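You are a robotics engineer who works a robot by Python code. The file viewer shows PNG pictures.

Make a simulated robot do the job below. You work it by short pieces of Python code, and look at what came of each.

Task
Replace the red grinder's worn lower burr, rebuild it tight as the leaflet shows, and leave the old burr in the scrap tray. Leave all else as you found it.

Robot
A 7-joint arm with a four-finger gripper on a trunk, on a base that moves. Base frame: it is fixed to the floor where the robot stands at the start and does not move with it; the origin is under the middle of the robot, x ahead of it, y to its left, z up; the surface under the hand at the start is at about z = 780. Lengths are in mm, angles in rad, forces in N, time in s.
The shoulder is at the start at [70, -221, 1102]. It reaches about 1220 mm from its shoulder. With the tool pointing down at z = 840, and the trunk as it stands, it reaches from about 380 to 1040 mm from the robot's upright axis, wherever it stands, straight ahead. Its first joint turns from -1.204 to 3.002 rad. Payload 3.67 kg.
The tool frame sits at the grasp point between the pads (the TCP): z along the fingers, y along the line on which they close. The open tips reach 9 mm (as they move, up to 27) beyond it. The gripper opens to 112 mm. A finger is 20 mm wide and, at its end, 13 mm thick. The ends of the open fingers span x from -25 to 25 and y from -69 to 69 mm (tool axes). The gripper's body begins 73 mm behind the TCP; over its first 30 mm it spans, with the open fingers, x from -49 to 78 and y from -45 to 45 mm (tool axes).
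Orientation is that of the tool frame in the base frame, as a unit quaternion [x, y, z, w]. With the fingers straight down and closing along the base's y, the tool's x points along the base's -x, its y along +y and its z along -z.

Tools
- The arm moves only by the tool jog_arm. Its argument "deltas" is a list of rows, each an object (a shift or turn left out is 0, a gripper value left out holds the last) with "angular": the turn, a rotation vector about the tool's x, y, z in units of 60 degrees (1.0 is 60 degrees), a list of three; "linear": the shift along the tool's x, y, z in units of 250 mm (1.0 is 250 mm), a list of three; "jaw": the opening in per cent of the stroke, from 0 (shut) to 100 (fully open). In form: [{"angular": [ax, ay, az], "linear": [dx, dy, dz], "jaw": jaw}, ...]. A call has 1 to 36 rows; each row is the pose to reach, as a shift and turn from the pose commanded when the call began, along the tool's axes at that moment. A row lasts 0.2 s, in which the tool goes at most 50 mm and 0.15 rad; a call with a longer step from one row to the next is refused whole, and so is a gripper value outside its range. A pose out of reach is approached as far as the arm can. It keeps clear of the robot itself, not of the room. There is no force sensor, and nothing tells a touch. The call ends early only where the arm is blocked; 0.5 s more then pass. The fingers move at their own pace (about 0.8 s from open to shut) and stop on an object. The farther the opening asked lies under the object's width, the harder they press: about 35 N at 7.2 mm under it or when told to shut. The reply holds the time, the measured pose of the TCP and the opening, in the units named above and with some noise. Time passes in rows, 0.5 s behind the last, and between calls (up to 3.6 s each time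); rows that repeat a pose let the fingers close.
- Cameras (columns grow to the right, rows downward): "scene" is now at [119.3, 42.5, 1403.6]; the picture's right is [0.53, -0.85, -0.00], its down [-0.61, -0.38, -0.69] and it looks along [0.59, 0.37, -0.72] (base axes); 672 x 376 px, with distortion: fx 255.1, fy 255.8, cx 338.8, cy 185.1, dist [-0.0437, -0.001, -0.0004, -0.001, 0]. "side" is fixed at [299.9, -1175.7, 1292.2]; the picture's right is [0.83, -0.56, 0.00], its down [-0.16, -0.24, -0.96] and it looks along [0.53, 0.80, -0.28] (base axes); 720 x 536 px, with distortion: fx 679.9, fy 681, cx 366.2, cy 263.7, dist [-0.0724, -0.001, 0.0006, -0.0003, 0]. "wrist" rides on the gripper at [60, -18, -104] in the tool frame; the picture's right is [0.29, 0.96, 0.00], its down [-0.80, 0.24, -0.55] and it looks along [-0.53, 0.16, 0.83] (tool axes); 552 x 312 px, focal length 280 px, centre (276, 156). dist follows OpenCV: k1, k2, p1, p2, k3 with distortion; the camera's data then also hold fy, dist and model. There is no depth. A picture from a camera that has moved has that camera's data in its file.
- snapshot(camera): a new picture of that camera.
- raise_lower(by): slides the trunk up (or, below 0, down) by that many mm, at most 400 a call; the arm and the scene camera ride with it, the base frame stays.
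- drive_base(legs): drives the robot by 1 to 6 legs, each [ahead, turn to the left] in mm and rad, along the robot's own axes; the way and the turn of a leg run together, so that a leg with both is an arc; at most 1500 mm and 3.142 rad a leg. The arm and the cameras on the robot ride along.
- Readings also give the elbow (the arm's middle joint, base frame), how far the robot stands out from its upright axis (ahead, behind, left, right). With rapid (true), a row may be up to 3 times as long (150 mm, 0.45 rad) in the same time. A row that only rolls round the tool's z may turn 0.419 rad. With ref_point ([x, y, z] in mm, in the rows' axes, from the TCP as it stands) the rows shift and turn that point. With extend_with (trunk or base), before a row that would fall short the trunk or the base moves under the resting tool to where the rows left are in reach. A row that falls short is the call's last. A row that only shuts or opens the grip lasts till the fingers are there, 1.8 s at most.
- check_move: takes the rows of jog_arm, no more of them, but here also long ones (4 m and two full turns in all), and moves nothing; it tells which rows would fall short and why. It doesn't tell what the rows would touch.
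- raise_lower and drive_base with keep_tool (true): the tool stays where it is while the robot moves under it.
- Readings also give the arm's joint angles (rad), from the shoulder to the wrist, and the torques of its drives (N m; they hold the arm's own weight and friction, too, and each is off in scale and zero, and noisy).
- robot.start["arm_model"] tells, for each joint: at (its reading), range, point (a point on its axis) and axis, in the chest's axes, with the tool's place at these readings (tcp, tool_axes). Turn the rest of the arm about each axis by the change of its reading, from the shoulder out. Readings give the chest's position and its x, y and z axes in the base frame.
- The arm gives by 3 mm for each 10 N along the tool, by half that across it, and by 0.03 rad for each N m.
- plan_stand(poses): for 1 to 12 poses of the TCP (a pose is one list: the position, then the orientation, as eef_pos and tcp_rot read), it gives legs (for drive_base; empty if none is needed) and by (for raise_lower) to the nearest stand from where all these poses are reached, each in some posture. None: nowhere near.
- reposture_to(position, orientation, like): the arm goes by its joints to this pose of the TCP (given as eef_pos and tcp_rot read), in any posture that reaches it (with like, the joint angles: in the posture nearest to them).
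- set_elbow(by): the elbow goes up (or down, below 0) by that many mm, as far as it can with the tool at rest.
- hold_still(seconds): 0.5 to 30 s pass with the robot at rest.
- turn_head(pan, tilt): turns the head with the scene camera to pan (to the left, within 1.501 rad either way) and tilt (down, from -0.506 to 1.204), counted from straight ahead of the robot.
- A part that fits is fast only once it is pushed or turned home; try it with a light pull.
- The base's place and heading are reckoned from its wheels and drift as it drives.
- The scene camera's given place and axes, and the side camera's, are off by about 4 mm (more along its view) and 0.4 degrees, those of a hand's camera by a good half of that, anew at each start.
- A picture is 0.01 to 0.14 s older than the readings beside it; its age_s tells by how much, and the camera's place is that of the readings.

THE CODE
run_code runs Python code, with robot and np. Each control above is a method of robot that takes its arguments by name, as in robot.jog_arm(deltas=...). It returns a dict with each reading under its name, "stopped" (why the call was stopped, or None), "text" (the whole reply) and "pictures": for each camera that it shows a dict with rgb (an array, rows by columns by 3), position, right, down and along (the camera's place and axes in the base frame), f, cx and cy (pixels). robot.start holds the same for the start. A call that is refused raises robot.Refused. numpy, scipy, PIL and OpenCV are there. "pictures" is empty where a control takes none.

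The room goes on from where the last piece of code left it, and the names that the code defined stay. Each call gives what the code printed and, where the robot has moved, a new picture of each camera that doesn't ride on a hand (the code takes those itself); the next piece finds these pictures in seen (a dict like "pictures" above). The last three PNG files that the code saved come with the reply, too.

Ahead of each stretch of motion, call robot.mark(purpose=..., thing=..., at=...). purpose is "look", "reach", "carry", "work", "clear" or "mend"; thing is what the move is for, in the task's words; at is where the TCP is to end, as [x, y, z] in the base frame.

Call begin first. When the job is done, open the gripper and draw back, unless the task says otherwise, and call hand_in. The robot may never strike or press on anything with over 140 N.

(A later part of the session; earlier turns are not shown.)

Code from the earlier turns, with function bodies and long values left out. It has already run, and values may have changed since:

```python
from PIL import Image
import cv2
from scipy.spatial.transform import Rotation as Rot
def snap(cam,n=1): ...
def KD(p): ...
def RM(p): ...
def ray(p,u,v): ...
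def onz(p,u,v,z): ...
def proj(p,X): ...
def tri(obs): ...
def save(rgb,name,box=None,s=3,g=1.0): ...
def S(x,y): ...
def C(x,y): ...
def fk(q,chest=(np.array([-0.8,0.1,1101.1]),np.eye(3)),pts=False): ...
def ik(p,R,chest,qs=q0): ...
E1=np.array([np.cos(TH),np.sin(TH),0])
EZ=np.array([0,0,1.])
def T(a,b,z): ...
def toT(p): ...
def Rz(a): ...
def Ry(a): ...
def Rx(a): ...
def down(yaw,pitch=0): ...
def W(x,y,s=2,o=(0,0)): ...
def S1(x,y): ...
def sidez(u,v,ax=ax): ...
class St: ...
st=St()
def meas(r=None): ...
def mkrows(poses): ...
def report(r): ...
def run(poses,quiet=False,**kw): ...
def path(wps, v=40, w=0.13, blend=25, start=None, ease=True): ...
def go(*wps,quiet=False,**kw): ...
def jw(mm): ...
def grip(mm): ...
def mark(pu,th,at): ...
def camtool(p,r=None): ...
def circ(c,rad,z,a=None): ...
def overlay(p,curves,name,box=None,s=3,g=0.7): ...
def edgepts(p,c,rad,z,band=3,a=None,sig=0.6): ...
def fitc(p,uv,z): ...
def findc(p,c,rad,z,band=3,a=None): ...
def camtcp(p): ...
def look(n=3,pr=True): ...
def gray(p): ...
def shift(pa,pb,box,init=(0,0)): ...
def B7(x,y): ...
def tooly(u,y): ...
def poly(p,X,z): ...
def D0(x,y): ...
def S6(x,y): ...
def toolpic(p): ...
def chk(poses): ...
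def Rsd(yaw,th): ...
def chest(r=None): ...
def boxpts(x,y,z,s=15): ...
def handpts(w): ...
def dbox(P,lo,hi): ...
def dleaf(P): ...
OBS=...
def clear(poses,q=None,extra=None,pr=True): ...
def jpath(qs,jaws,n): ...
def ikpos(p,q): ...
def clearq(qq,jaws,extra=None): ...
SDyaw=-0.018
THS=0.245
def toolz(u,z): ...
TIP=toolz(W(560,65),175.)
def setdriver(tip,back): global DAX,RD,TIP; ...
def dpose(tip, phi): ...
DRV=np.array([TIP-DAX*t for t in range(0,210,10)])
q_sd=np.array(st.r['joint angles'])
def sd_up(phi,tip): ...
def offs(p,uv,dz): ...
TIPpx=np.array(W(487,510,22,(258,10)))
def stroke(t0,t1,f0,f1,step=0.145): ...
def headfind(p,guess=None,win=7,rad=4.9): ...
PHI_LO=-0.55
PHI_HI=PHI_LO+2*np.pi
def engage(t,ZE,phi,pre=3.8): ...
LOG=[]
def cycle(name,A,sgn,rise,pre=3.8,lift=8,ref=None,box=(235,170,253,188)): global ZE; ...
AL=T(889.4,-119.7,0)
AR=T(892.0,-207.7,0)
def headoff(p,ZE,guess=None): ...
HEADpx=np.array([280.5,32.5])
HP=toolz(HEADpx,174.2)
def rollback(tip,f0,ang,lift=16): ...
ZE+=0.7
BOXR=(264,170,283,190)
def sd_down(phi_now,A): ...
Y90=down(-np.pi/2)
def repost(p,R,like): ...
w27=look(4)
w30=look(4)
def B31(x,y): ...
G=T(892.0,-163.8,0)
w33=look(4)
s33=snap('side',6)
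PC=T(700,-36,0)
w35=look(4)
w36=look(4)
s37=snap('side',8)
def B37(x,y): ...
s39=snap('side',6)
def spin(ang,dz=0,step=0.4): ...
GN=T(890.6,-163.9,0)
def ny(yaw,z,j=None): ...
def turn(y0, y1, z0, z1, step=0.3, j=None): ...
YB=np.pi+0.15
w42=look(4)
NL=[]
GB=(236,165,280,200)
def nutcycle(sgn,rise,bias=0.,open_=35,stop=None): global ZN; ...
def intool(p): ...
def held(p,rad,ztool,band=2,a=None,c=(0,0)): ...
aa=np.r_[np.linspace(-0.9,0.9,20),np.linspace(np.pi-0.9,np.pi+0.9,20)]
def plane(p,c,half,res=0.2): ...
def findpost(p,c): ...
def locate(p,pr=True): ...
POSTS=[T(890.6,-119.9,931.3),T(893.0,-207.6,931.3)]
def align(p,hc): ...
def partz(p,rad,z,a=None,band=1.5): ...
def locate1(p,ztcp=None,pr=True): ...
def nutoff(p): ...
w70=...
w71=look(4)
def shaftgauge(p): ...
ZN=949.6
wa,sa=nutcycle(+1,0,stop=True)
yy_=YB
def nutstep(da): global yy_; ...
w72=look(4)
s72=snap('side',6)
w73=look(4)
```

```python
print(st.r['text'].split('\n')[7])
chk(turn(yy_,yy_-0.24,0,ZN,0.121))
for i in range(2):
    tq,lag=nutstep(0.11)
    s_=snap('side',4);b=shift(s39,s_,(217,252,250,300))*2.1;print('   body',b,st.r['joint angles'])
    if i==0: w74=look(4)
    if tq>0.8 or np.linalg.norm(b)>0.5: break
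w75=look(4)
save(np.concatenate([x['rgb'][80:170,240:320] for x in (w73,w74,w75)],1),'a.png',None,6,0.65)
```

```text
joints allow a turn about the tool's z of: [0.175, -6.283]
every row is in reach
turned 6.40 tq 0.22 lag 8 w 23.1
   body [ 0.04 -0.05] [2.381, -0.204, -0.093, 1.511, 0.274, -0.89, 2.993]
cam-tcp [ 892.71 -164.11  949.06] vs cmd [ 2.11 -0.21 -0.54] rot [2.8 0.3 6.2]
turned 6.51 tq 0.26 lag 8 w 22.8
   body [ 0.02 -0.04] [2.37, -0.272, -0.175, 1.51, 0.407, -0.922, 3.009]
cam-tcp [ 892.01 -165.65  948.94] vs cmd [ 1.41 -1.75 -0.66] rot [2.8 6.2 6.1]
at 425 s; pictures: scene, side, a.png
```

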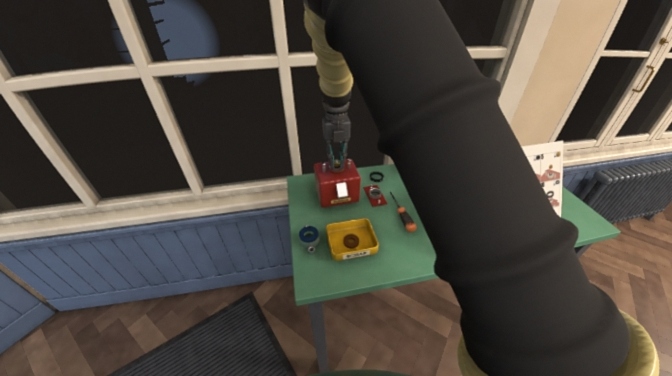

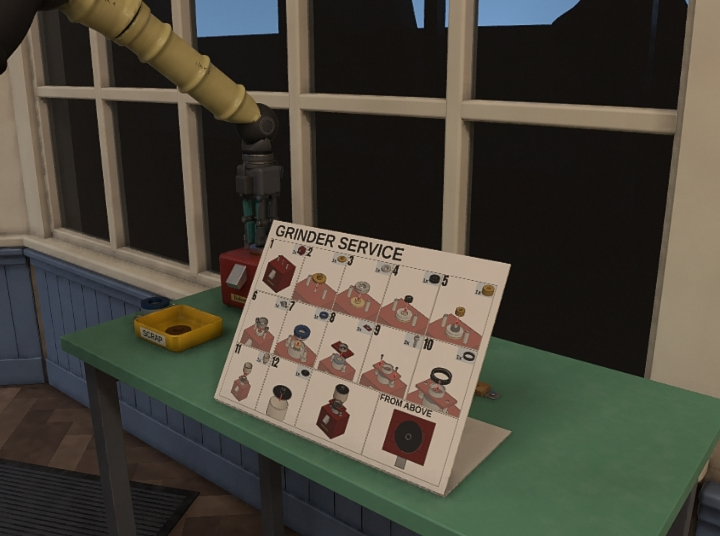

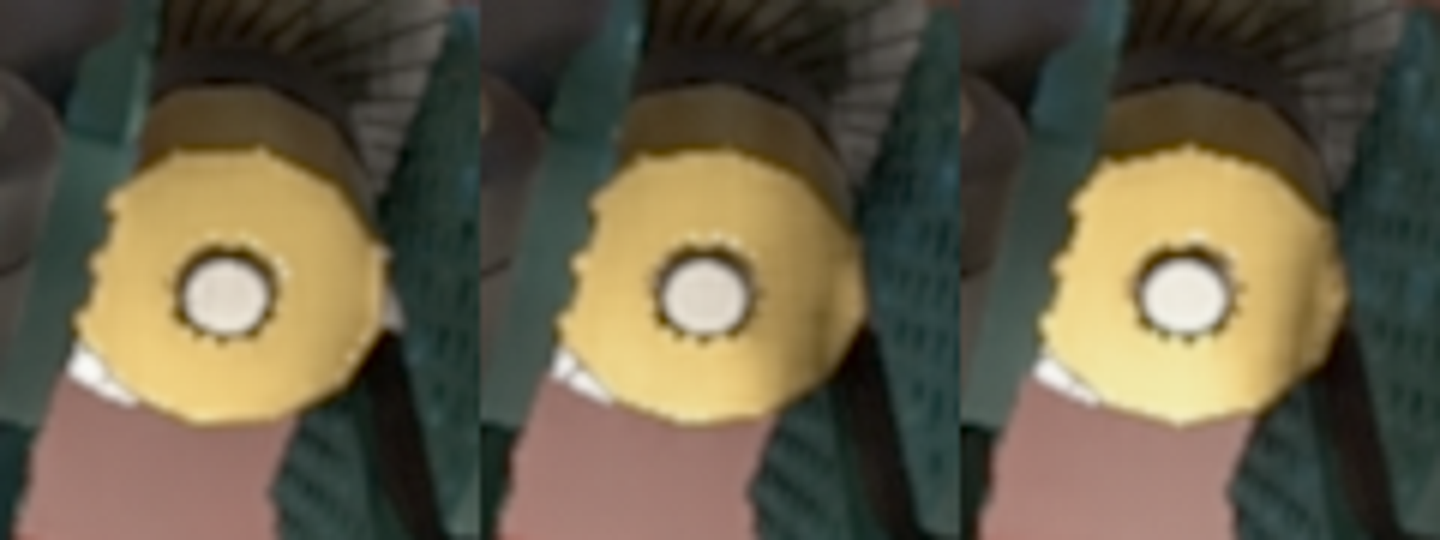

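```python
mark('clear','brass nut',GN+EZ*985)
run([(st.p,st.R,jw(34)),(st.p+EZ*6,st.R,jw(36)),(st.p+EZ*18,st.R,jw(36))],quiet=True)
mark('reach','chamber with the blue upper burr',PC+EZ*814)
ps=path([(GN+EZ*985,down(-2.9),jw(50),25),(T(800,-100,985),down(-1.5),jw(74)),(T(725,-48,950),down(-0.3),None),(PC+EZ*890,down(0),None),(PC+EZ*855,None,None,25)],w=0.143)
qs=clear(ps[1:]);print(len(ps));run(ps)
w76=look(4);s76=snap('side',8)
c,rad,e=findc(w76,PC,29.8,812.3,3);a,R=camtcp(w76);print(toT(c),rad,e,toT(c-a))
c2,rad2,e=findc(w76,c-E1*44,6.5,791,2.5);print(toT(c2-c),rad2,e)
overlay(w76,[circ(c,rad,812.3),circ(c2,rad2,791)],'b.png',(150,0,420,220),4,0.6)
save(np.concatenate([s37['rgb'][225:267,240:275],s76['rgb'][225:267,240:275]],1),'a.png',None,18,0.5)
print('nut top shift',shift(s37,s76,(254,235,264,245))*2.1)
```

```text
{'leaf': 264, 'table': 48, 'body': 43, 'top': 17, 'hopper': 232, 'tray': 18, 'ikerr': 0} q end [ 2.38  0.07  0.48  1.97 -0.7  -0.6   0.91]
26
t 432.6 T [699.34 -35.77 849.8 ] err [-0.66  0.23 -5.2 ] rot [-0. -2.  4.] w 74.1 q [2.381, 0.059, 0.466, 1.972, -0.681, -0.586, 0.895] tq [32.73, 4.57, 8.49, -9.52, 0.36, -0.06, 0.01] 
cam-tcp [700.9  -35.56 850.77] vs cmd [ 0.9   0.44 -4.23] rot [ 0.7 -2.6  3.6]
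[702.  -36.3 812.3] 29.771949539210826 0.08235272818202333 [  1.1   -0.75 -38.47]
[-43.84  -1.18 -21.3 ] 6.22877679941816 0.05835654321575401
nut top shift [-0.03 -0.22]
at 433 s; pictures: scene, side, b.png, a.png
```

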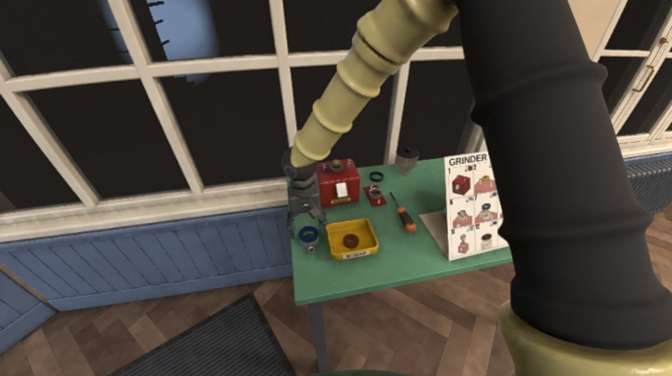

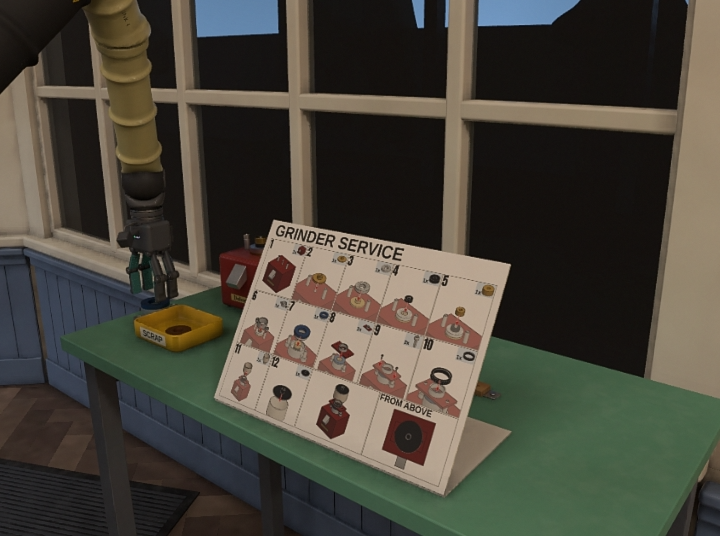

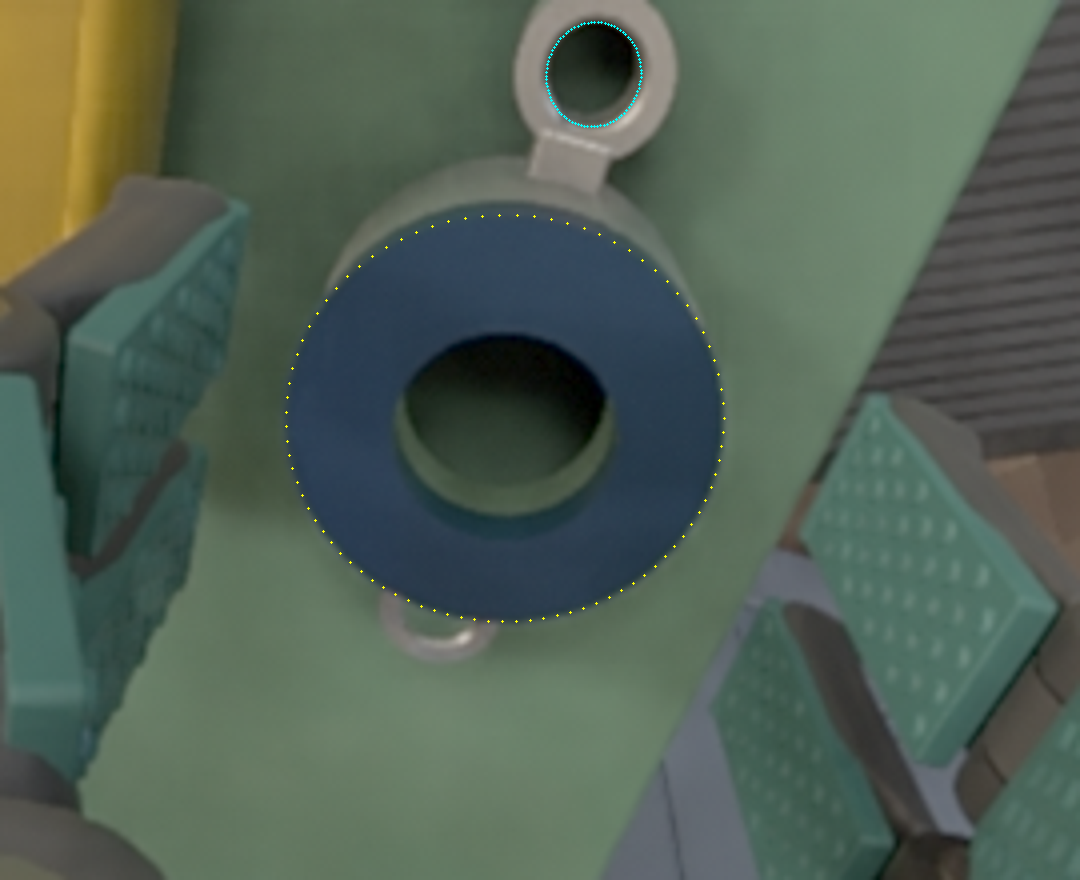

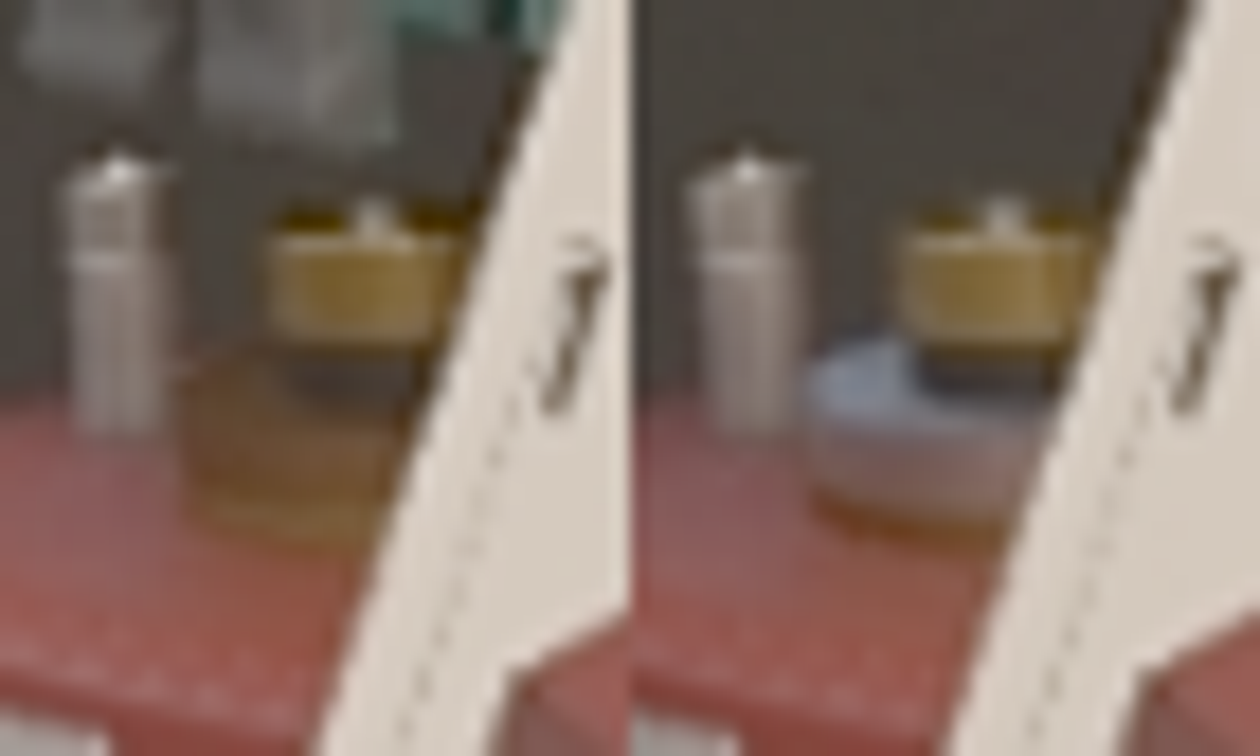

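```python
go((T(700.5,-36.4,817.5),None,None,14))
w77=look(3)
```

```text
t 433.8 T [701.09 -36.54 810.9 ] err [ 0.59 -0.14 -6.6 ] rot [-0. -2.  4.] w 74.1 q [2.33, 0.023, 0.431, 1.965, -0.695, -0.52, 0.906] tq [33.8, 6.21, 8.27, -9.11, 0.17, -0.1, 0.0] 
cam-tcp [700.51 -36.53 810.91] vs cmd [ 0.01 -0.13 -6.59] rot [-0.9 -0.5  1.3]
at 434 s; pictures: scene, side
```

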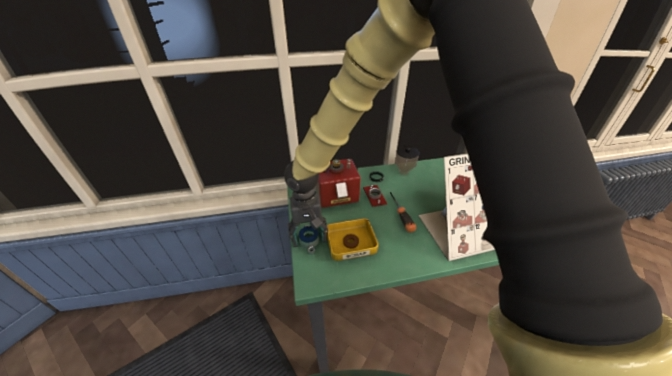

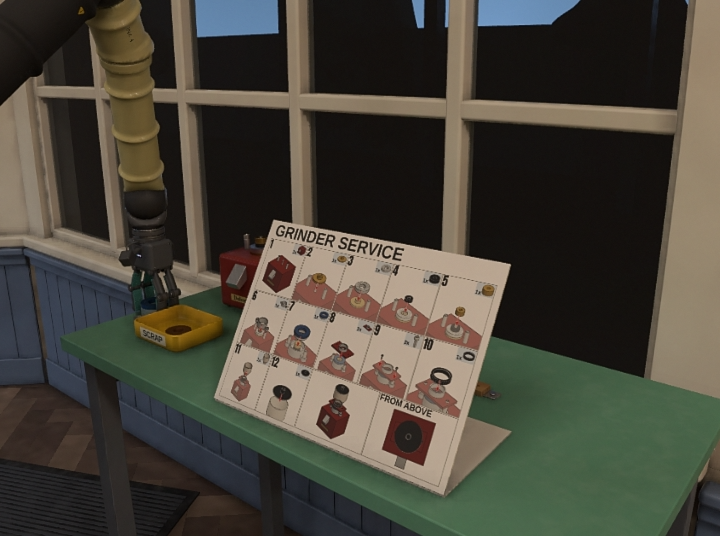

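```python
st.p[2]-=5.7
KNOWN=('time_s','eef_pos','tcp_rot','gripper_width','joint','elbow','trunk','robot x','stands','chest','head')
def run(poses,quiet=False,**kw):
    for i in range(0,len(poses),36):
        ch=poses[i:i+36]
        r=robot.jog_arm(deltas=mkrows(ch),**kw); st.r=r
        st.p,st.R,st.jaw=ch[-1][0].copy(),ch[-1][1].copy(),ch[-1][2]
        odd=[l for l in r['text'].split('\n') if not l.startswith(KNOWN)]
        if r['stopped'] or odd or not quiet: report(r)
        if odd: print('NOTE',odd)
        if r['stopped'] or any('short' in l for l in odd):
            st.p,st.R=meas(r); raise RuntimeError('stopped')
    return r
grip(52)
w78=look(4)
def chamheld(p):
    for z in (0,-2): print(z,held(p,29.8,z,2,np.r_[np.linspace(-0.8,0.8,20),np.linspace(np.pi-0.6,np.pi+0.6,20)]),held(p,6.3,z+21.3,2,None,(44,-1)))
chamheld(w78)
mark('carry','chamber with the blue upper burr',GN+EZ*931)
ps=path([(PC+EZ*840,None,None,20),(PC+EZ*890,None,None),(T(730,-50,955),down(-0.1),None),(GN+EZ*992,Y90,None),(GN+EZ*972,None,None,12)],w=0.14)
clear(ps[1:],extra=np.r_[boxpts((-54,54),(-10,10),(20,31)),boxpts((-22,22),(-30,30),(20,31))]);run(ps)
w79=look(5);s79=snap('side',6);chamheld(w79)
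save(w79['rgb'],'b.png',(150,0,420,220),4,0.6)
```

```text
t 434.9 T [698.93 -35.74 811.2 ] err [-1.57  0.66 -0.6 ] rot [-0. -2.  6.] w 58.1 q [2.33, 0.021, 0.433, 1.965, -0.693, -0.52, 0.906] tq [32.25, 7.41, 7.48, -8.4, 0.38, -0.09, -0.04] 
cam-tcp [699.77 -36.32 811.67] vs cmd [-0.73  0.08 -0.13] rot [-0.2 -1.3  4.9]
0 (array([ 0.34, -0.27,  0.  ]), np.float64(30.72), np.float64(0.13)) (array([43.08, -1.31, 21.3 ]), np.float64(6.25), np.float64(0.04))
-2 (array([ 1.48, -0.69, -2.  ]), np.float64(30.11), np.float64(0.12)) (array([43.35, -1.6 , 19.3 ]), np.float64(6.15), np.float64(0.04))
{'leaf': 263, 'table': 31, 'body': 30, 'top': 7, 'hopper': 212, 'tray': 23, 'ikerr': 0} q end [ 2.4   0.01  0.15  1.5  -0.14 -0.91  1.76]
t 439.0 T [ 891.2  -163.46  971.4 ] err [ 0.6   0.44 -0.6 ] rot [ 3. -0.  5.] w 58.1 q [2.402, 0.007, 0.148, 1.508, -0.133, -0.902, 1.745] tq [38.91, 2.88, 2.75, -16.44, 0.18, -0.02, -0.03] 
cam-tcp [ 892.43 -164.49  971.05] vs cmd [ 1.83 -0.59 -0.95] rot [0.6 0.9 5.1]
0 (array([ 0.26, -0.26,  0.  ]), np.float64(30.81), np.float64(0.18)) (array([43.26, -1.49, 21.3 ]), np.float64(6.55), np.float64(0.11))
-2 (array([ 1.43, -0.59, -2.  ]), np.float64(30.2), np.float64(0.18)) (array([43.54, -1.78, 19.3 ]), np.float64(6.45), np.float64(0.1))
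at 439 s; pictures: scene, side, b.png
```

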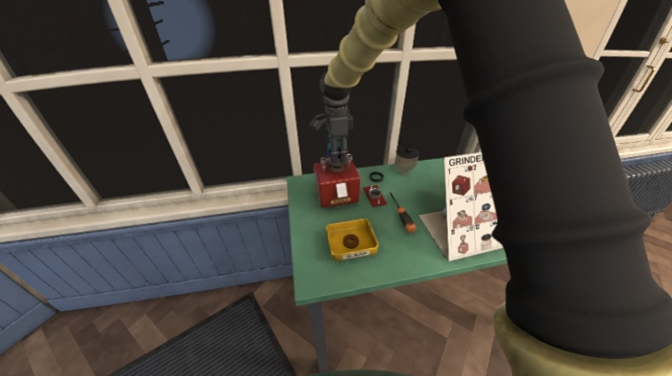

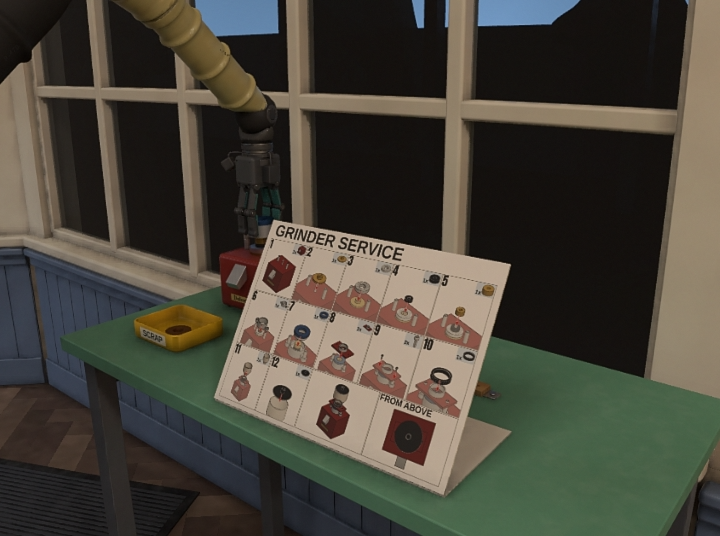

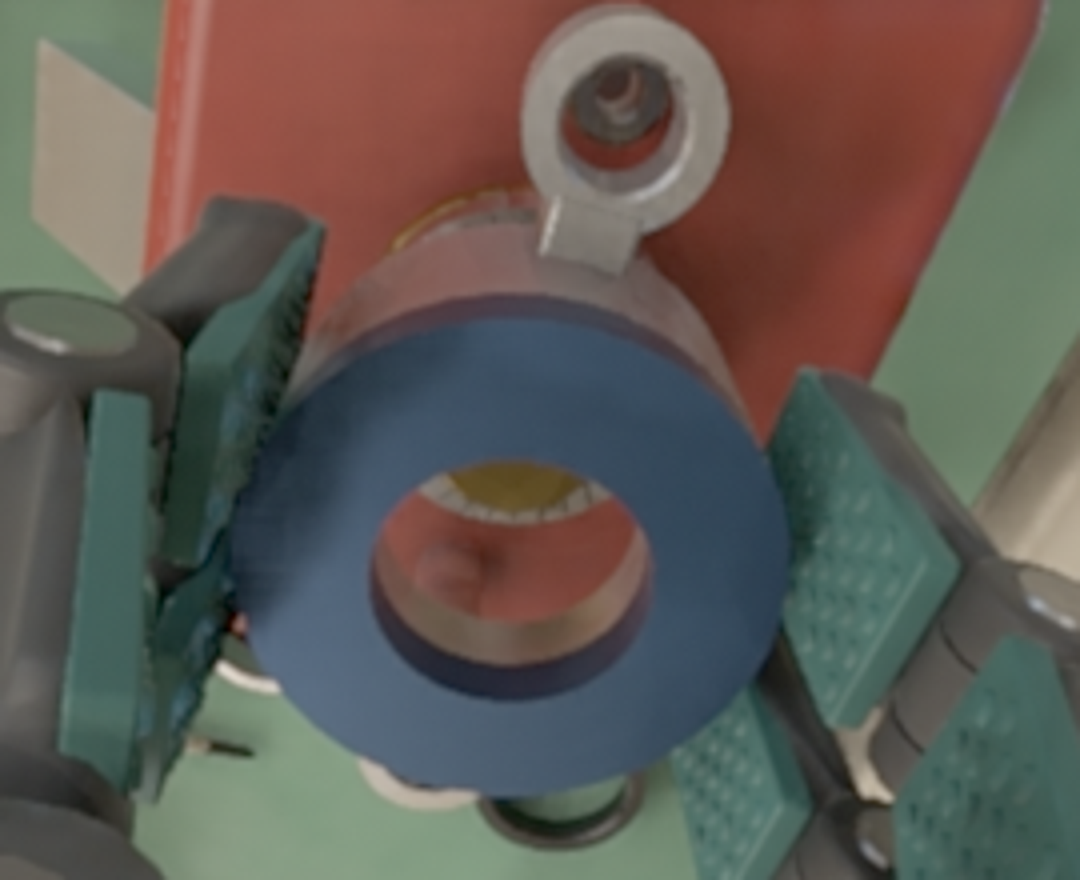

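```python
ab=np.r_[np.linspace(-0.8,0.8,20),np.linspace(np.pi-0.6,np.pi+0.6,20)];ae=np.linspace(0.6,2*np.pi-0.6,50)
def champose(p,zb):
    b=held(p,30,zb,2,ab);e_=held(p,10.5,zb+21.3,1.6,ae,(44,-1));print('blue',b,'ear',e_,'ang',round(np.arctan2(e_[0][1]-b[0][1],e_[0][0]-b[0][0]),4),'dist',round(np.linalg.norm((e_[0]-b[0])[:2]),2));return b[0],e_[0]
champose(w33,2.2);rel,R,yaw=locate(w33);print('axis in tool',R.T@rel,'postL in tool',R.T@(rel+(POSTS[0]-POSTS[1])/2))
champose(w35,2.2);champose(w36,2.2)
for zb in (-1,-2): b,e_=champose(w79,zb)
for w_ in (w35,w79):
    a,R=camtcp(w_);zt=a[2];c,rad,sc=findpost(w_,POSTS[0]);c2,r2,e2_=findc(w_,c,5.9,931.3,1.0,np.linspace(-2.6,-0.5,25));print(R.T@(c-a),rad,sc,R.T@(c2-a),r2,'tool yaw',np.arctan2(*(toT(R[:,0])[[1,0]]))-np.pi/2)
im,g=plane(w79,POSTS[0],9,0.025);save(im,'a.png',None,1,0.6)
```

```text
blue (array([ 0.15, -0.78,  2.2 ]), np.float64(30.86), np.float64(0.12)) ear (array([43.15, -1.51, 23.5 ]), np.float64(10.72), np.float64(0.04)) ang -0.0169 dist 43.0
axis by cam [ 891.76 -163.86  931.9 ] yaw 0.0258 rel TCP [-0.9  -0.95 -2.29] [(2.9, 4.6), (2.74, 5.0)]
axis in tool [-0.96 -0.89  2.29] postL in tool [42.88 -2.27  2.41]
blue (array([ 0.21, -0.42,  2.2 ]), np.float64(30.92), np.float64(0.13)) ear (array([43.1, -1.5, 23.5]), np.float64(10.72), np.float64(0.05)) ang -0.0251 dist 42.9
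blue (array([ 0.17, -0.43,  2.2 ]), np.float64(30.84), np.float64(0.14)) ear (array([42.99, -1.42, 23.5 ]), np.float64(10.64), np.float64(0.04)) ang -0.0231 dist 42.84
blue (array([ 0.84, -0.44, -1.  ]), np.float64(30.51), np.float64(0.19)) ear (array([43.24, -1.38, 20.3 ]), np.float64(10.64), np.float64(0.08)) ang -0.0221 dist 42.41
blue (array([ 1.43, -0.6 , -2.  ]), np.float64(30.21), np.float64(0.18)) ear (array([43.37, -1.52, 19.3 ]), np.float64(10.55), np.float64(0.08)) ang -0.0221 dist 41.95
[42.74 -4.07 41.36] 2.36 2.6 [45.43 -5.11 41.36] 7.622138046224979 tool yaw -0.0015926417139537907
[45.25 -1.92 39.78] 2.24 2.6 [42.52 -1.91 39.77] 3.5491565887343137 tool yaw 0.005094815531196506
at 439 s; pictures: a.png
```

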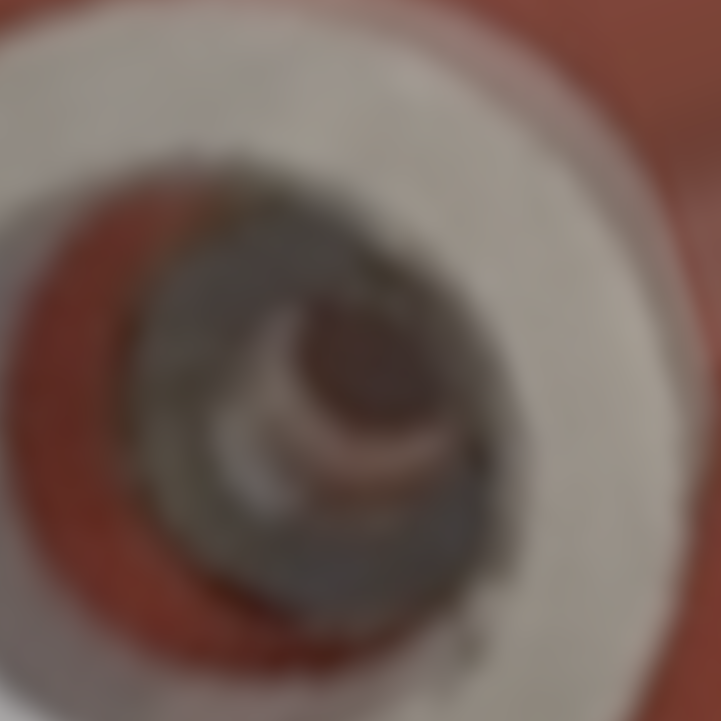

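```python
def earview(p,name):
    a,R=camtcp(p);zt=(a[2]+meas()[0][2])/2;e=a+R@np.array([43.1,-1.7,20]);e[2]=931.3+a[2]-zt
    im,g=plane(p,e,9,0.025);im=np.clip(255*(np.clip(im,0,255)/255)**0.6,0,255).astype(np.uint8).copy()
    cv2.circle(im,(360,360),240,(255,255,0),1);cv2.circle(im,(360,360),108,(0,255,255),1);Image.fromarray(im).save(name)
go((st.p+T(1.0,1.4,-7.3),None,None,5))
w80=look(5);earview(w80,'a.png')
```

```text
t 440.0 T [ 890.71 -162.68  963.6 ] err [-0.89 -0.18 -1.1 ] rot [ 1. -2. -2.] w 58.1 q [2.391, 0.002, 0.145, 1.508, -0.127, -0.894, 1.752] tq [38.8, 2.41, 4.53, -16.34, 0.62, -0.08, -0.01] 
cam-tcp [ 892.34 -162.67  964.2 ] vs cmd [ 0.74 -0.17 -0.5 ] rot [ 2.9  1.3 -3.3]
at 440 s; pictures: scene, side, a.png
```

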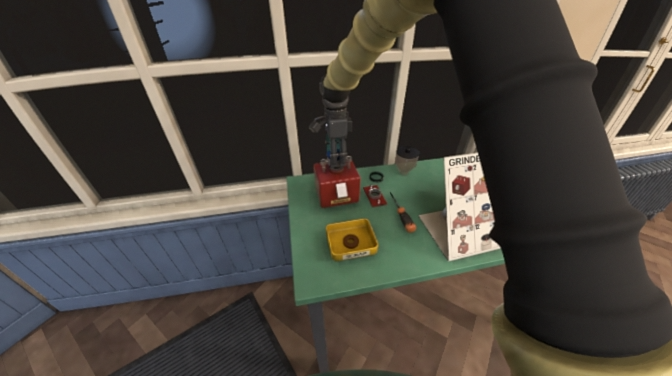

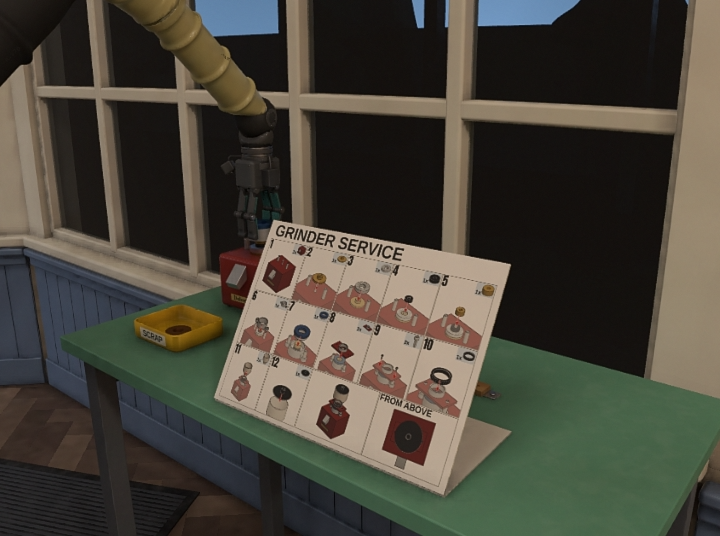

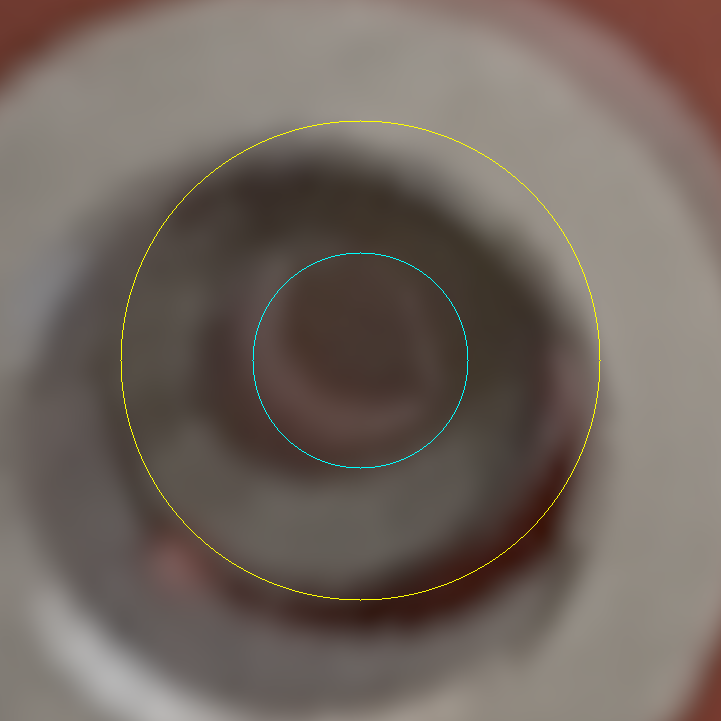

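```python
p=st.p+T(0,-0.7,0)
go((np.r_[p[:2],956.5],None,None,3))
if meas()[0][2]-st.p[2]<2.5:
    go((np.r_[p[:2],942],None,None,7),(np.r_[p[:2],928.8],None,None,5))
w81=look(5);s81=snap('side',6);locate(w81)
save(np.concatenate([w33['rgb'][:240,130:430],w81['rgb'][:240,130:430]],1),'b.png',None,2.4,0.6)
save(np.concatenate([s33['rgb'][205:265,222:282],s81['rgb'][205:265,222:282]],1),'a.png',None,10,0.6)
```

```text
t 441.1 T [ 892.3  -162.66  954.5 ] err [ 0.7   0.54 -2.  ] rot [ 2.  1. -1.] w 58.1 q [2.381, 0.01, 0.154, 1.508, -0.145, -0.887, 1.765] tq [39.48, 2.01, 3.8, -17.26, 0.6, -0.05, 0.04] 
t 442.6 T [ 891.33 -163.71  932.2 ] err [-0.27 -0.51  3.4 ] rot [ 0.  0. -1.] w 58.1 q [2.353, 0.003, 0.147, 1.515, -0.141, -0.85, 1.761] tq [36.06, 3.53, 0.0, -13.7, -0.11, -0.13, -0.1] 
cam-tcp [ 892.78 -162.35  930.39] vs cmd [1.18 0.85 1.59] rot [ 1.3  1.7 -3.1]
axis by cam [ 892.41 -163.98  930.12] yaw 0.0261 rel TCP [-0.37 -1.63 -0.28] [(2.82, 4.2), (2.7, 5.3)]
at 443 s; pictures: scene, side, b.png, a.png
```

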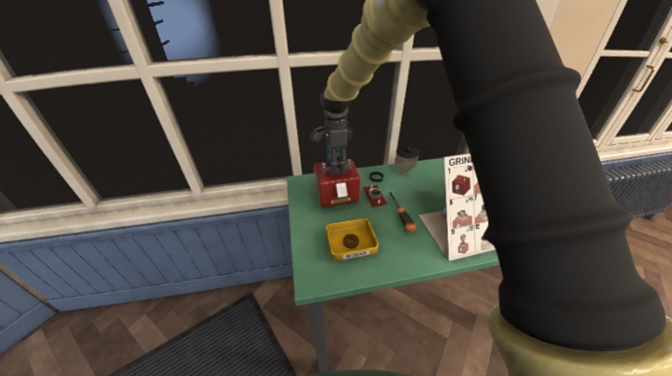

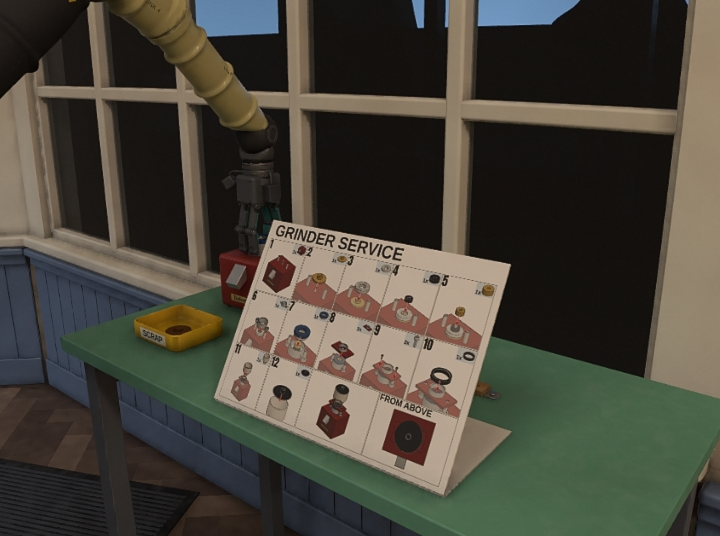

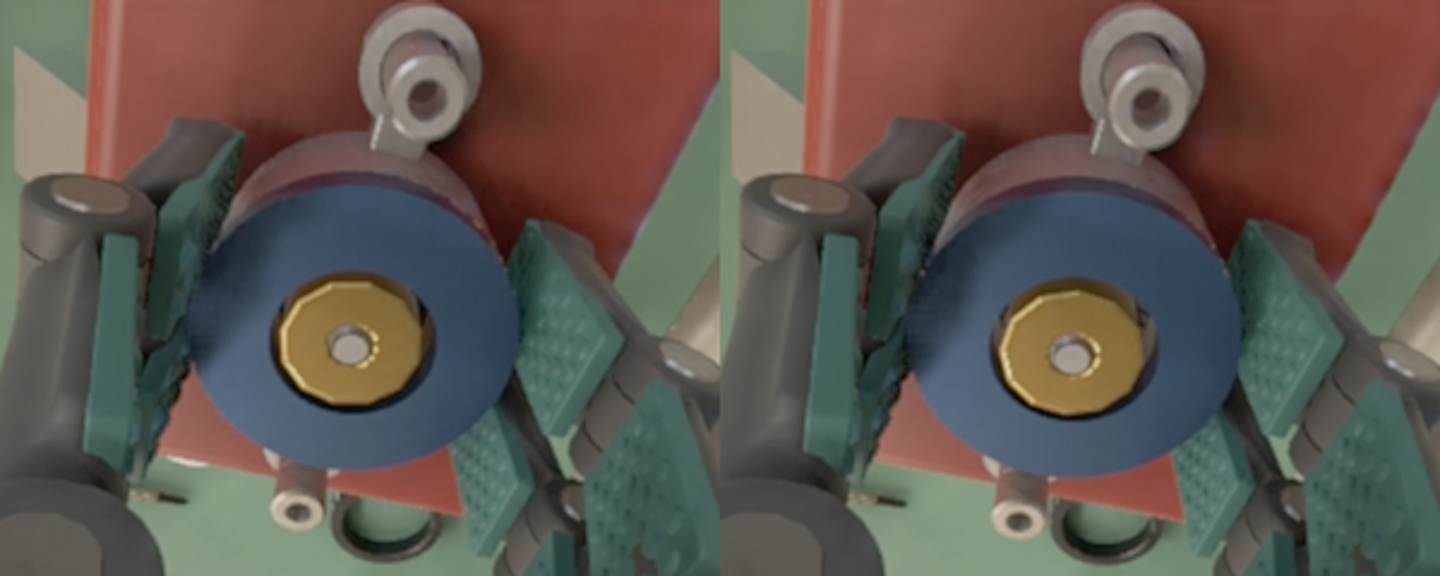

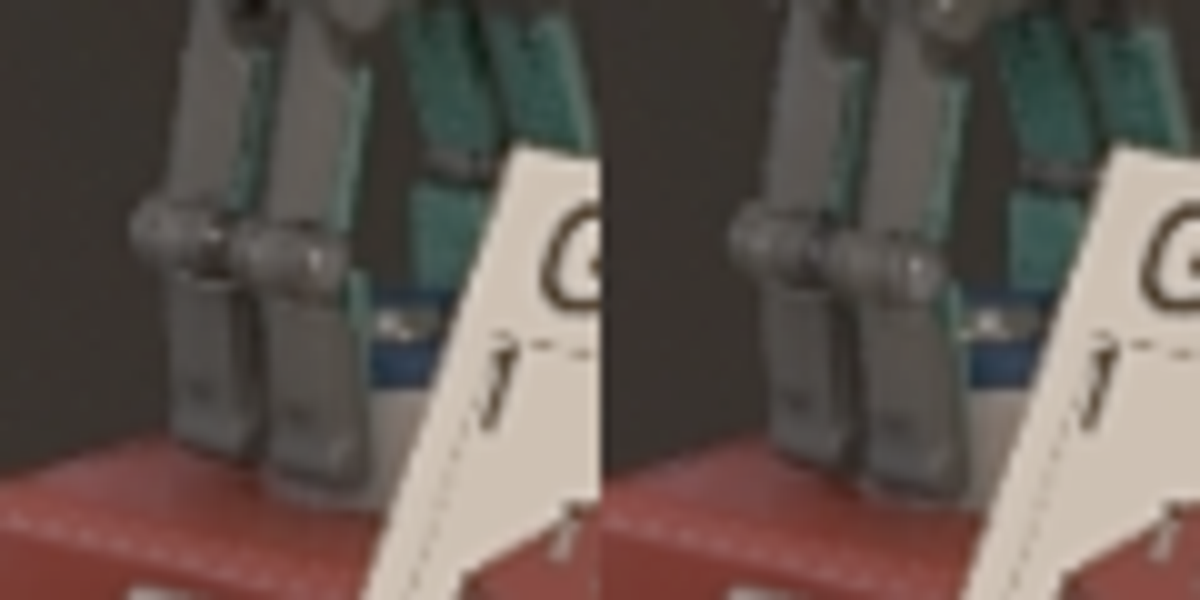

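```python
np.set_printoptions(precision=3,suppress=True,linewidth=150)
for k in ['HOP_grasp','HOP_put','RING_grasp','RING_put','SD_grasp','SD_put','PLATE_grasp','PLATE_put','CHAM_grasp','CHAM_put']:
    v=globals()[k]
    try: print(k, toT(v[0]), v[1] if len(v)>1 else '', v[2:] )
    except Exception as e: print(k,v)
print(OBS); print(DRV); print(POSTS, toT(GN), toT(G), AL, AR, toT(AL), toT(AR), ZE, HP, TIP, HEADpx, TIPpx, PHI_LO,PHI_HI,SDyaw,THS,q_sd, BOXR)
print(toT(st.p), st.R, st.jaw)
print(LOG)
```

```text
[154.625, 135.   , 110.625],
        [154.5  , 134.75 , 110.   ]],

       [[126.625, 109.875,  91.   ],
        [127.75 , 111.625,  92.625],
        [133.5  , 117.75 ,  98.5  ],
        ...,
        [153.25 , 134.5  , 110.25 ],
        [153.25 , 134.125, 110.   ],
        [153.625, 134.375, 109.875]],

       ...,

       [[ 42.25 ,  41.75 ,  43.5  ],
        [ 38.5  ,  37.75 ,  39.75 ],
        [ 35.25 ,  34.625,  36.125],
        ...,
        [ 43.   ,  46.125,  52.75 ],
        [ 41.875,  45.125,  50.875],
        [ 41.5  ,  44.875,  50.125]],

       [[ 42.25 ,  42.   ,  44.625],
        [ 41.125,  40.875,  43.625],
        [ 41.5  ,  41.25 ,  43.625],
        ...,
        [ 46.375,  49.875,  56.625],
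        [ 46.125,  49.625,  56.125],
        [ 45.875,  49.375,  55.5  ]],

       [[ 40.25 ,  40.25 ,  43.125],
        [ 40.875,  41.   ,  43.625],
        [ 40.375,  40.625,  43.25 ],
        ...,
        [ 48.25 ,  51.875,  59.   ],
        [ 48.625,  52.25 ,  59.25 ],
        [ 48.75 ,  52.125,  59.375]]], shape=(536, 720, 3))}), ({'position': array([ 863.1,  -12.3, 1217. ]), 'right': array([-0.912,  0.408, -0.047]), 'down': array([0.262, 0.667, 0.697]), 'along': array([ 0.316,  0.623, -0.716]), 'f': 279.9, 'cx': 276.0, 'cy': 156.0, 'age_s': 0.054, 'rgb': array([[[ 28.667,  24.333,  21.   ],
        [ 28.   ,  24.333,  21.   ],
        [ 27.667,  24.   ,  21.333],
        ...,
        [ 42.333,  40.333,  39.667],
        [ 42.333,  40.333,  40.333],
        [ 48.   ,  46.   ,  46.333]],

       [[ 28.333,  24.333,  21.667],
        [ 28.667,  24.667,  22.   ],
        [ 28.333,  24.667,  21.667],
        ...,
        [ 43.333,  42.   ,  41.   ],
        [ 42.333,  41.   ,  40.333],
        [ 43.333,  42.   ,  42.   ]],

       [[ 28.   ,  24.333,  21.333],
        [ 27.333,  24.   ,  21.   ],
        [ 27.667,  24.   ,  21.   ],
        ...,
        [ 47.667,  46.667,  46.333],
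        [ 45.   ,  44.333,  44.   ],
        [ 41.333,  41.333,  41.   ]],

       ...,

       [[ 65.   ,  58.333,  48.667],
        [ 64.   ,  57.667,  48.   ],
        [ 63.   ,  57.   ,  48.   ],
        ...,
        [173.667, 160.   , 138.   ],
        [173.667, 160.   , 137.667],
        [173.   , 160.   , 136.333]],

       [[ 64.667,  57.667,  48.667],
        [ 63.667,  57.333,  48.   ],
        [ 63.667,  57.667,  48.333],
        ...,
        [151.667, 140.333, 119.667],
        [152.333, 141.   , 120.333],
        [152.333, 141.   , 120.333]],

       [[ 65.333,  59.   ,  49.   ],
        [ 64.333,  58.   ,  48.333],
        [ 63.   ,  57.333,  48.   ],
        ...,
        [122.333, 113.333,  94.667],
        [123.333, 113.667,  95.   ],
        [119.667, 110.333,  92.   ]]], shape=(312, 552, 3))}, {'position': array([  299.9, -1175.7,  1292.2]), 'right': array([ 0.832, -0.556,  0.   ]), 'down': array([-0.158, -0.236, -0.959]), 'along': array([ 0.533,  0.797, -0.284]), 'f': 679.9, 'cx': 366.2, 'cy': 263.7, 'fy': 681.0, 'dist': array([-0.072, -0.001,  0.001, -0.   ,  0.   ]), 'model': 'radial', 'age_s': 0.034, 'rgb': array([[[ 33.833,  29.833,  25.667],
        [ 33.333,  29.167,  25.333],
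        [ 33.   ,  28.   ,  24.5  ],
        ...,
        [154.5  , 135.167, 110.5  ],
        [154.833, 135.167, 110.5  ],
        [154.5  , 134.167, 110.   ]],

       [[ 33.833,  29.833,  25.667],
        [ 33.167,  28.667,  25.   ],
        [ 32.833,  28.   ,  24.333],
        ...,
        [153.833, 134.5  , 110.   ],
        [153.333, 133.833, 109.667],
        [154.167, 134.167, 110.333]],

       [[ 33.333,  29.167,  25.   ],
        [ 32.333,  28.   ,  24.167],
        [ 32.333,  27.5  ,  24.167],
        ...,
        [152.833, 133.833, 109.667],
        [153.667, 134.833, 110.5  ],
        [153.833, 134.333, 110.167]],

       ...,

       [[ 41.167,  40.5  ,  42.167],
        [ 37.333,  36.667,  38.   ],
        [ 34.5  ,  33.833,  35.167],
        ...,
        [ 43.5  ,  46.5  ,  52.333],
        [ 42.5  ,  45.167,  51.5  ],
        [ 42.167,  44.667,  51.167]],

       [[ 40.833,  40.667,  42.833],
        [ 41.   ,  40.833,  42.833],
        [ 40.833,  40.333,  42.667],
        ...,
        [ 45.667,  48.667,  55.167],
        [ 45.667,  48.5  ,  55.   ],
        [ 45.333,  48.5  ,  55.333]],

       [[ 40.333,  40.833,  42.333],
        [ 40.833,  40.833,  42.5  ],
        [ 39.833,  40.   ,  42.   ],
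        ...,
        [ 47.5  ,  51.5  ,  58.333],
        [ 47.833,  51.167,  58.333],
        [ 48.167,  51.167,  58.333]]], shape=(536, 720, 3))}, {'position': array([ 861.9,  -13.1, 1209.2]), 'right': array([-0.909,  0.414, -0.045]), 'down': array([0.266, 0.66 , 0.703]), 'along': array([ 0.321,  0.627, -0.71 ]), 'f': 279.9, 'cx': 276.0, 'cy': 156.0, 'age_s': 0.033, 'rgb': array([[[ 27.667,  23.   ,  20.333],
        [ 28.   ,  23.333,  20.667],
        [ 27.333,  23.333,  20.333],
        ...,
        [ 41.333,  41.333,  41.333],
        [ 49.667,  49.   ,  49.667],
        [ 54.   ,  52.333,  53.   ]],

       [[ 27.333,  23.   ,  20.333],
        [ 27.333,  23.333,  20.667],
        [ 27.   ,  23.667,  20.667],
        ...,
        [ 39.667,  39.333,  39.667],
        [ 43.667,  43.333,  43.333],
        [ 50.333,  49.667,  50.   ]],

       [[ 27.333,  23.   ,  20.667],
        [ 27.   ,  22.667,  20.333],
        [ 26.667,  23.   ,  20.333],
        ...,
        [ 39.667,  39.333,  40.333],
        [ 38.667,  38.333,  39.333],
        [ 40.667,  40.667,  40.333]],

       ...,

       [[ 58.   ,  51.667,  44.667],
        [ 58.   ,  51.667,  44.333],
        [ 58.333,  51.667,  44.333],
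        ...,
        [ 97.667,  90.333,  76.   ],
        [100.   ,  92.333,  77.667],
        [102.333,  95.   ,  79.333]],

       [[ 58.667,  53.333,  45.333],
        [ 58.   ,  52.   ,  44.   ],
        [ 58.   ,  52.   ,  44.333],
        ...,
        [ 46.333,  41.667,  32.333],
        [ 46.333,  41.667,  31.667],
        [ 47.   ,  41.667,  32.333]],

       [[ 58.333,  53.   ,  44.333],
        [ 57.333,  52.   ,  43.333],
        [ 57.667,  52.   ,  44.   ],
        ...,
        [ 28.667,  25.   ,  19.   ],
        [ 29.333,  25.667,  19.   ],
        [ 30.   ,  25.667,  20.   ]]], shape=(312, 552, 3))}, {'position': array([  299.9, -1175.7,  1292.2]), 'right': array([ 0.832, -0.556,  0.   ]), 'down': array([-0.158, -0.236, -0.959]), 'along': array([ 0.533,  0.797, -0.284]), 'f': 679.9, 'cx': 366.2, 'cy': 263.7, 'fy': 681.0, 'dist': array([-0.072, -0.001,  0.001, -0.   ,  0.   ]), 'model': 'radial', 'age_s': 0.046, 'rgb': array([[[128.875, 112.25 ,  93.25 ],
        [129.375, 113.75 ,  94.25 ],
        [132.875, 117.875,  98.125],
        ...,
        [154.25 , 135.125, 110.875],
        [154.75 , 135.25 , 110.875],
        [154.5  , 135.   , 110.5  ]],

       [[127.5  , 110.75 ,  91.5  ],
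        [126.5  , 110.625,  91.5  ],
        [131.875, 116.125,  97.125],
        ...,
        [153.625, 134.5  , 110.25 ],
        [154.   , 134.625, 110.25 ],
        [154.125, 134.875, 110.25 ]],

       [[127.   , 110.375,  91.125],
        [128.5  , 112.375,  93.125],
        [133.   , 117.5  ,  98.25 ],
        ...,
        [153.375, 134.125, 109.875],
        [153.5  , 134.625, 109.875],
        [153.375, 134.25 , 109.5  ]],

       ...,

       [[ 42.125,  41.125,  42.5  ],
        [ 38.375,  37.625,  38.625],
        [ 34.25 ,  33.875,  34.75 ],
        ...,
        [ 43.625,  46.25 ,  52.625],
        [ 42.125,  44.875,  51.375],
        [ 41.875,  44.375,  51.   ]],

       [[ 41.375,  40.75 ,  42.875],
        [ 40.75 ,  40.125,  42.   ],
        [ 40.75 ,  40.375,  42.125],
        ...,
        [ 45.875,  49.   ,  56.125],
        [ 45.   ,  48.125,  55.25 ],
        [ 45.5  ,  48.375,  55.375]],

       [[ 40.875,  40.75 ,  43.   ],
        [ 40.5  ,  40.625,  42.625],
        [ 40.75 ,  40.375,  42.875],
        ...,
        [ 47.625,  51.125,  58.125],
        [ 47.375,  50.75 ,  57.75 ],
        [ 48.25 ,  51.   ,  58.5  ]]], shape=(536, 720, 3))})]
at 443 s; pictures: none, as the robot has not moved
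```

```python
for k in ['HOP_grasp','HOP_put','RING_grasp','RING_put','SD_grasp','SD_put','PLATE_grasp','PLATE_put','CHAM_grasp','CHAM_put']:
    v=globals()[k]
    try: print(k, toT(v[0]), type(v), len(v), np.round(v[1],3).tolist())
    except Exception as e: print(k,str(v)[:300])
print(OBS); print(str(DRV)[:400]); print(POSTS, toT(GN), toT(G), AL, AR, toT(AL), toT(AR), ZE, HP, TIP, HEADpx, TIPpx, PHI_LO,PHI_HI,SDyaw,THS,q_sd, BOXR)
print(toT(st.p), st.R, st.jaw, len(LOG))
```

```text
HOP_grasp [ 897.886  114.894 1024.   ]
HOP_put [1071.752 -151.236  866.5  ]
RING_grasp [899.645 113.986 967.5  ]
RING_put [1024.212  -35.198  809.5  ]
SD_grasp [ 688.  -362.3  814. ] <class 'tuple'> 2 [[0.232, 0.287, 0.929], [0.07, -0.958, 0.278], [0.97, -0.0, -0.243]]
SD_put [ 688.  -362.3  814. ] <class 'tuple'> 2 [[0.232, 0.287, 0.929], [0.07, -0.958, 0.278], [0.97, -0.0, -0.243]]
PLATE_grasp [899.912 115.121 968.   ]
PLATE_put [909.508 -27.726 815.6  ]
CHAM_grasp [899.566 115.221 934.   ]
CHAM_put [677.795 178.579 814.5  ]
{'table': ((514, -1200, 700), (1045, 20, 780)), 'body': ((800, -237, 780), (964, -91, 900)), 'top': ((862, -215, 900), (922, -112, 934)), 'hopper': ((929, -516, 780), (1021, -424, 902)), 'tray': ((605, -238, 780), (735, -98, 815))}
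[[ 15.194  -2.038 175.   ]
 [ 13.284  -1.915 165.185]
 [ 11.374  -1.791 155.37 ]
 [  9.464  -1.668 145.555]
 [  7.554  -1.545 135.739]
 [  5.644  -1.421 125.924]
 [  3.734  -1.298 116.109]
 [  1.824  -1.174 106.294]
 [ -0.086  -1.051  96.479]
 [ -1.996  -0.928  86.664]
 [ -3.905  -0.804  76.849]
 [ -5.815  -0.681  67.033]
 [ -7.725  -0.558  57.218]
 [ -9.635  -0.434  47.403]
 [-11.545  -0.311  37.
[array([884.882, 156.616, 931.3  ]), array([913.838,  73.799, 931.3  ])] [ 890.6 -163.9    0. ] [ 892.  -163.8    0. ] [883.678 156.441   0.   ] [912.916  73.4     0.   ] [ 889.4 -119.7    0. ] [ 892.  -207.7    0. ] 945.1000000000003 [ 15.181  -1.081 174.2  ] [ 14.428  -1.651 176.5  ] [280.5  32.5] [279.636  32.682] -0.55 5.733185307179586 -0.018 0.245 [ 2.018  1.169  0.4    2.372 -0.443  1.185  2.159] (264, 170, 283, 190)
[ 891.6 -163.2  928.8] [[-0.304  0.953  0.   ]
 [ 0.953  0.304  0.   ]
 [ 0.     0.    -1.   ]] 46.42857142857149 10
at 443 s; pictures: none, as the robot has not moved
```

```python
save(w27['rgb'],'a.png',s=2,g=0.7);save(w30['rgb'],'b.png',s=2,g=0.7);save(w81['rgb'],'c.png',s=2,g=0.7)
for nm in ['w25','w26','w27','w28','w29','w30','w31','w81']:
    a,R=camtcp(globals()[nm]);print(nm,toT(a),np.round(Rot.from_matrix(down(0).T@R).as_rotvec(),3))
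```

```text
w25 [ 893.968 -163.351 1049.605] [-0.    -0.     1.572]
w26 [ 893.399 -163.082  968.279] [0.002 0.003 1.575]
w27 [ 893.904 -163.221  968.049] [0.002 0.002 1.574]
w28 [ 894.9   -164.146  976.327] [0.002 0.003 1.574]
w29 [ 894.437 -164.434 1008.3  ] [0.003 0.003 1.572]
w30 [ 858.308 -302.157  816.128] [0.003 0.    0.006]
w31 [ 893.661 -164.147  983.728] [-0.001  0.003  1.571]
w81 [ 892.782 -162.349  930.39 ] [0.    0.002 1.574]
at 443 s; pictures: a.png, b.png, c.png
```

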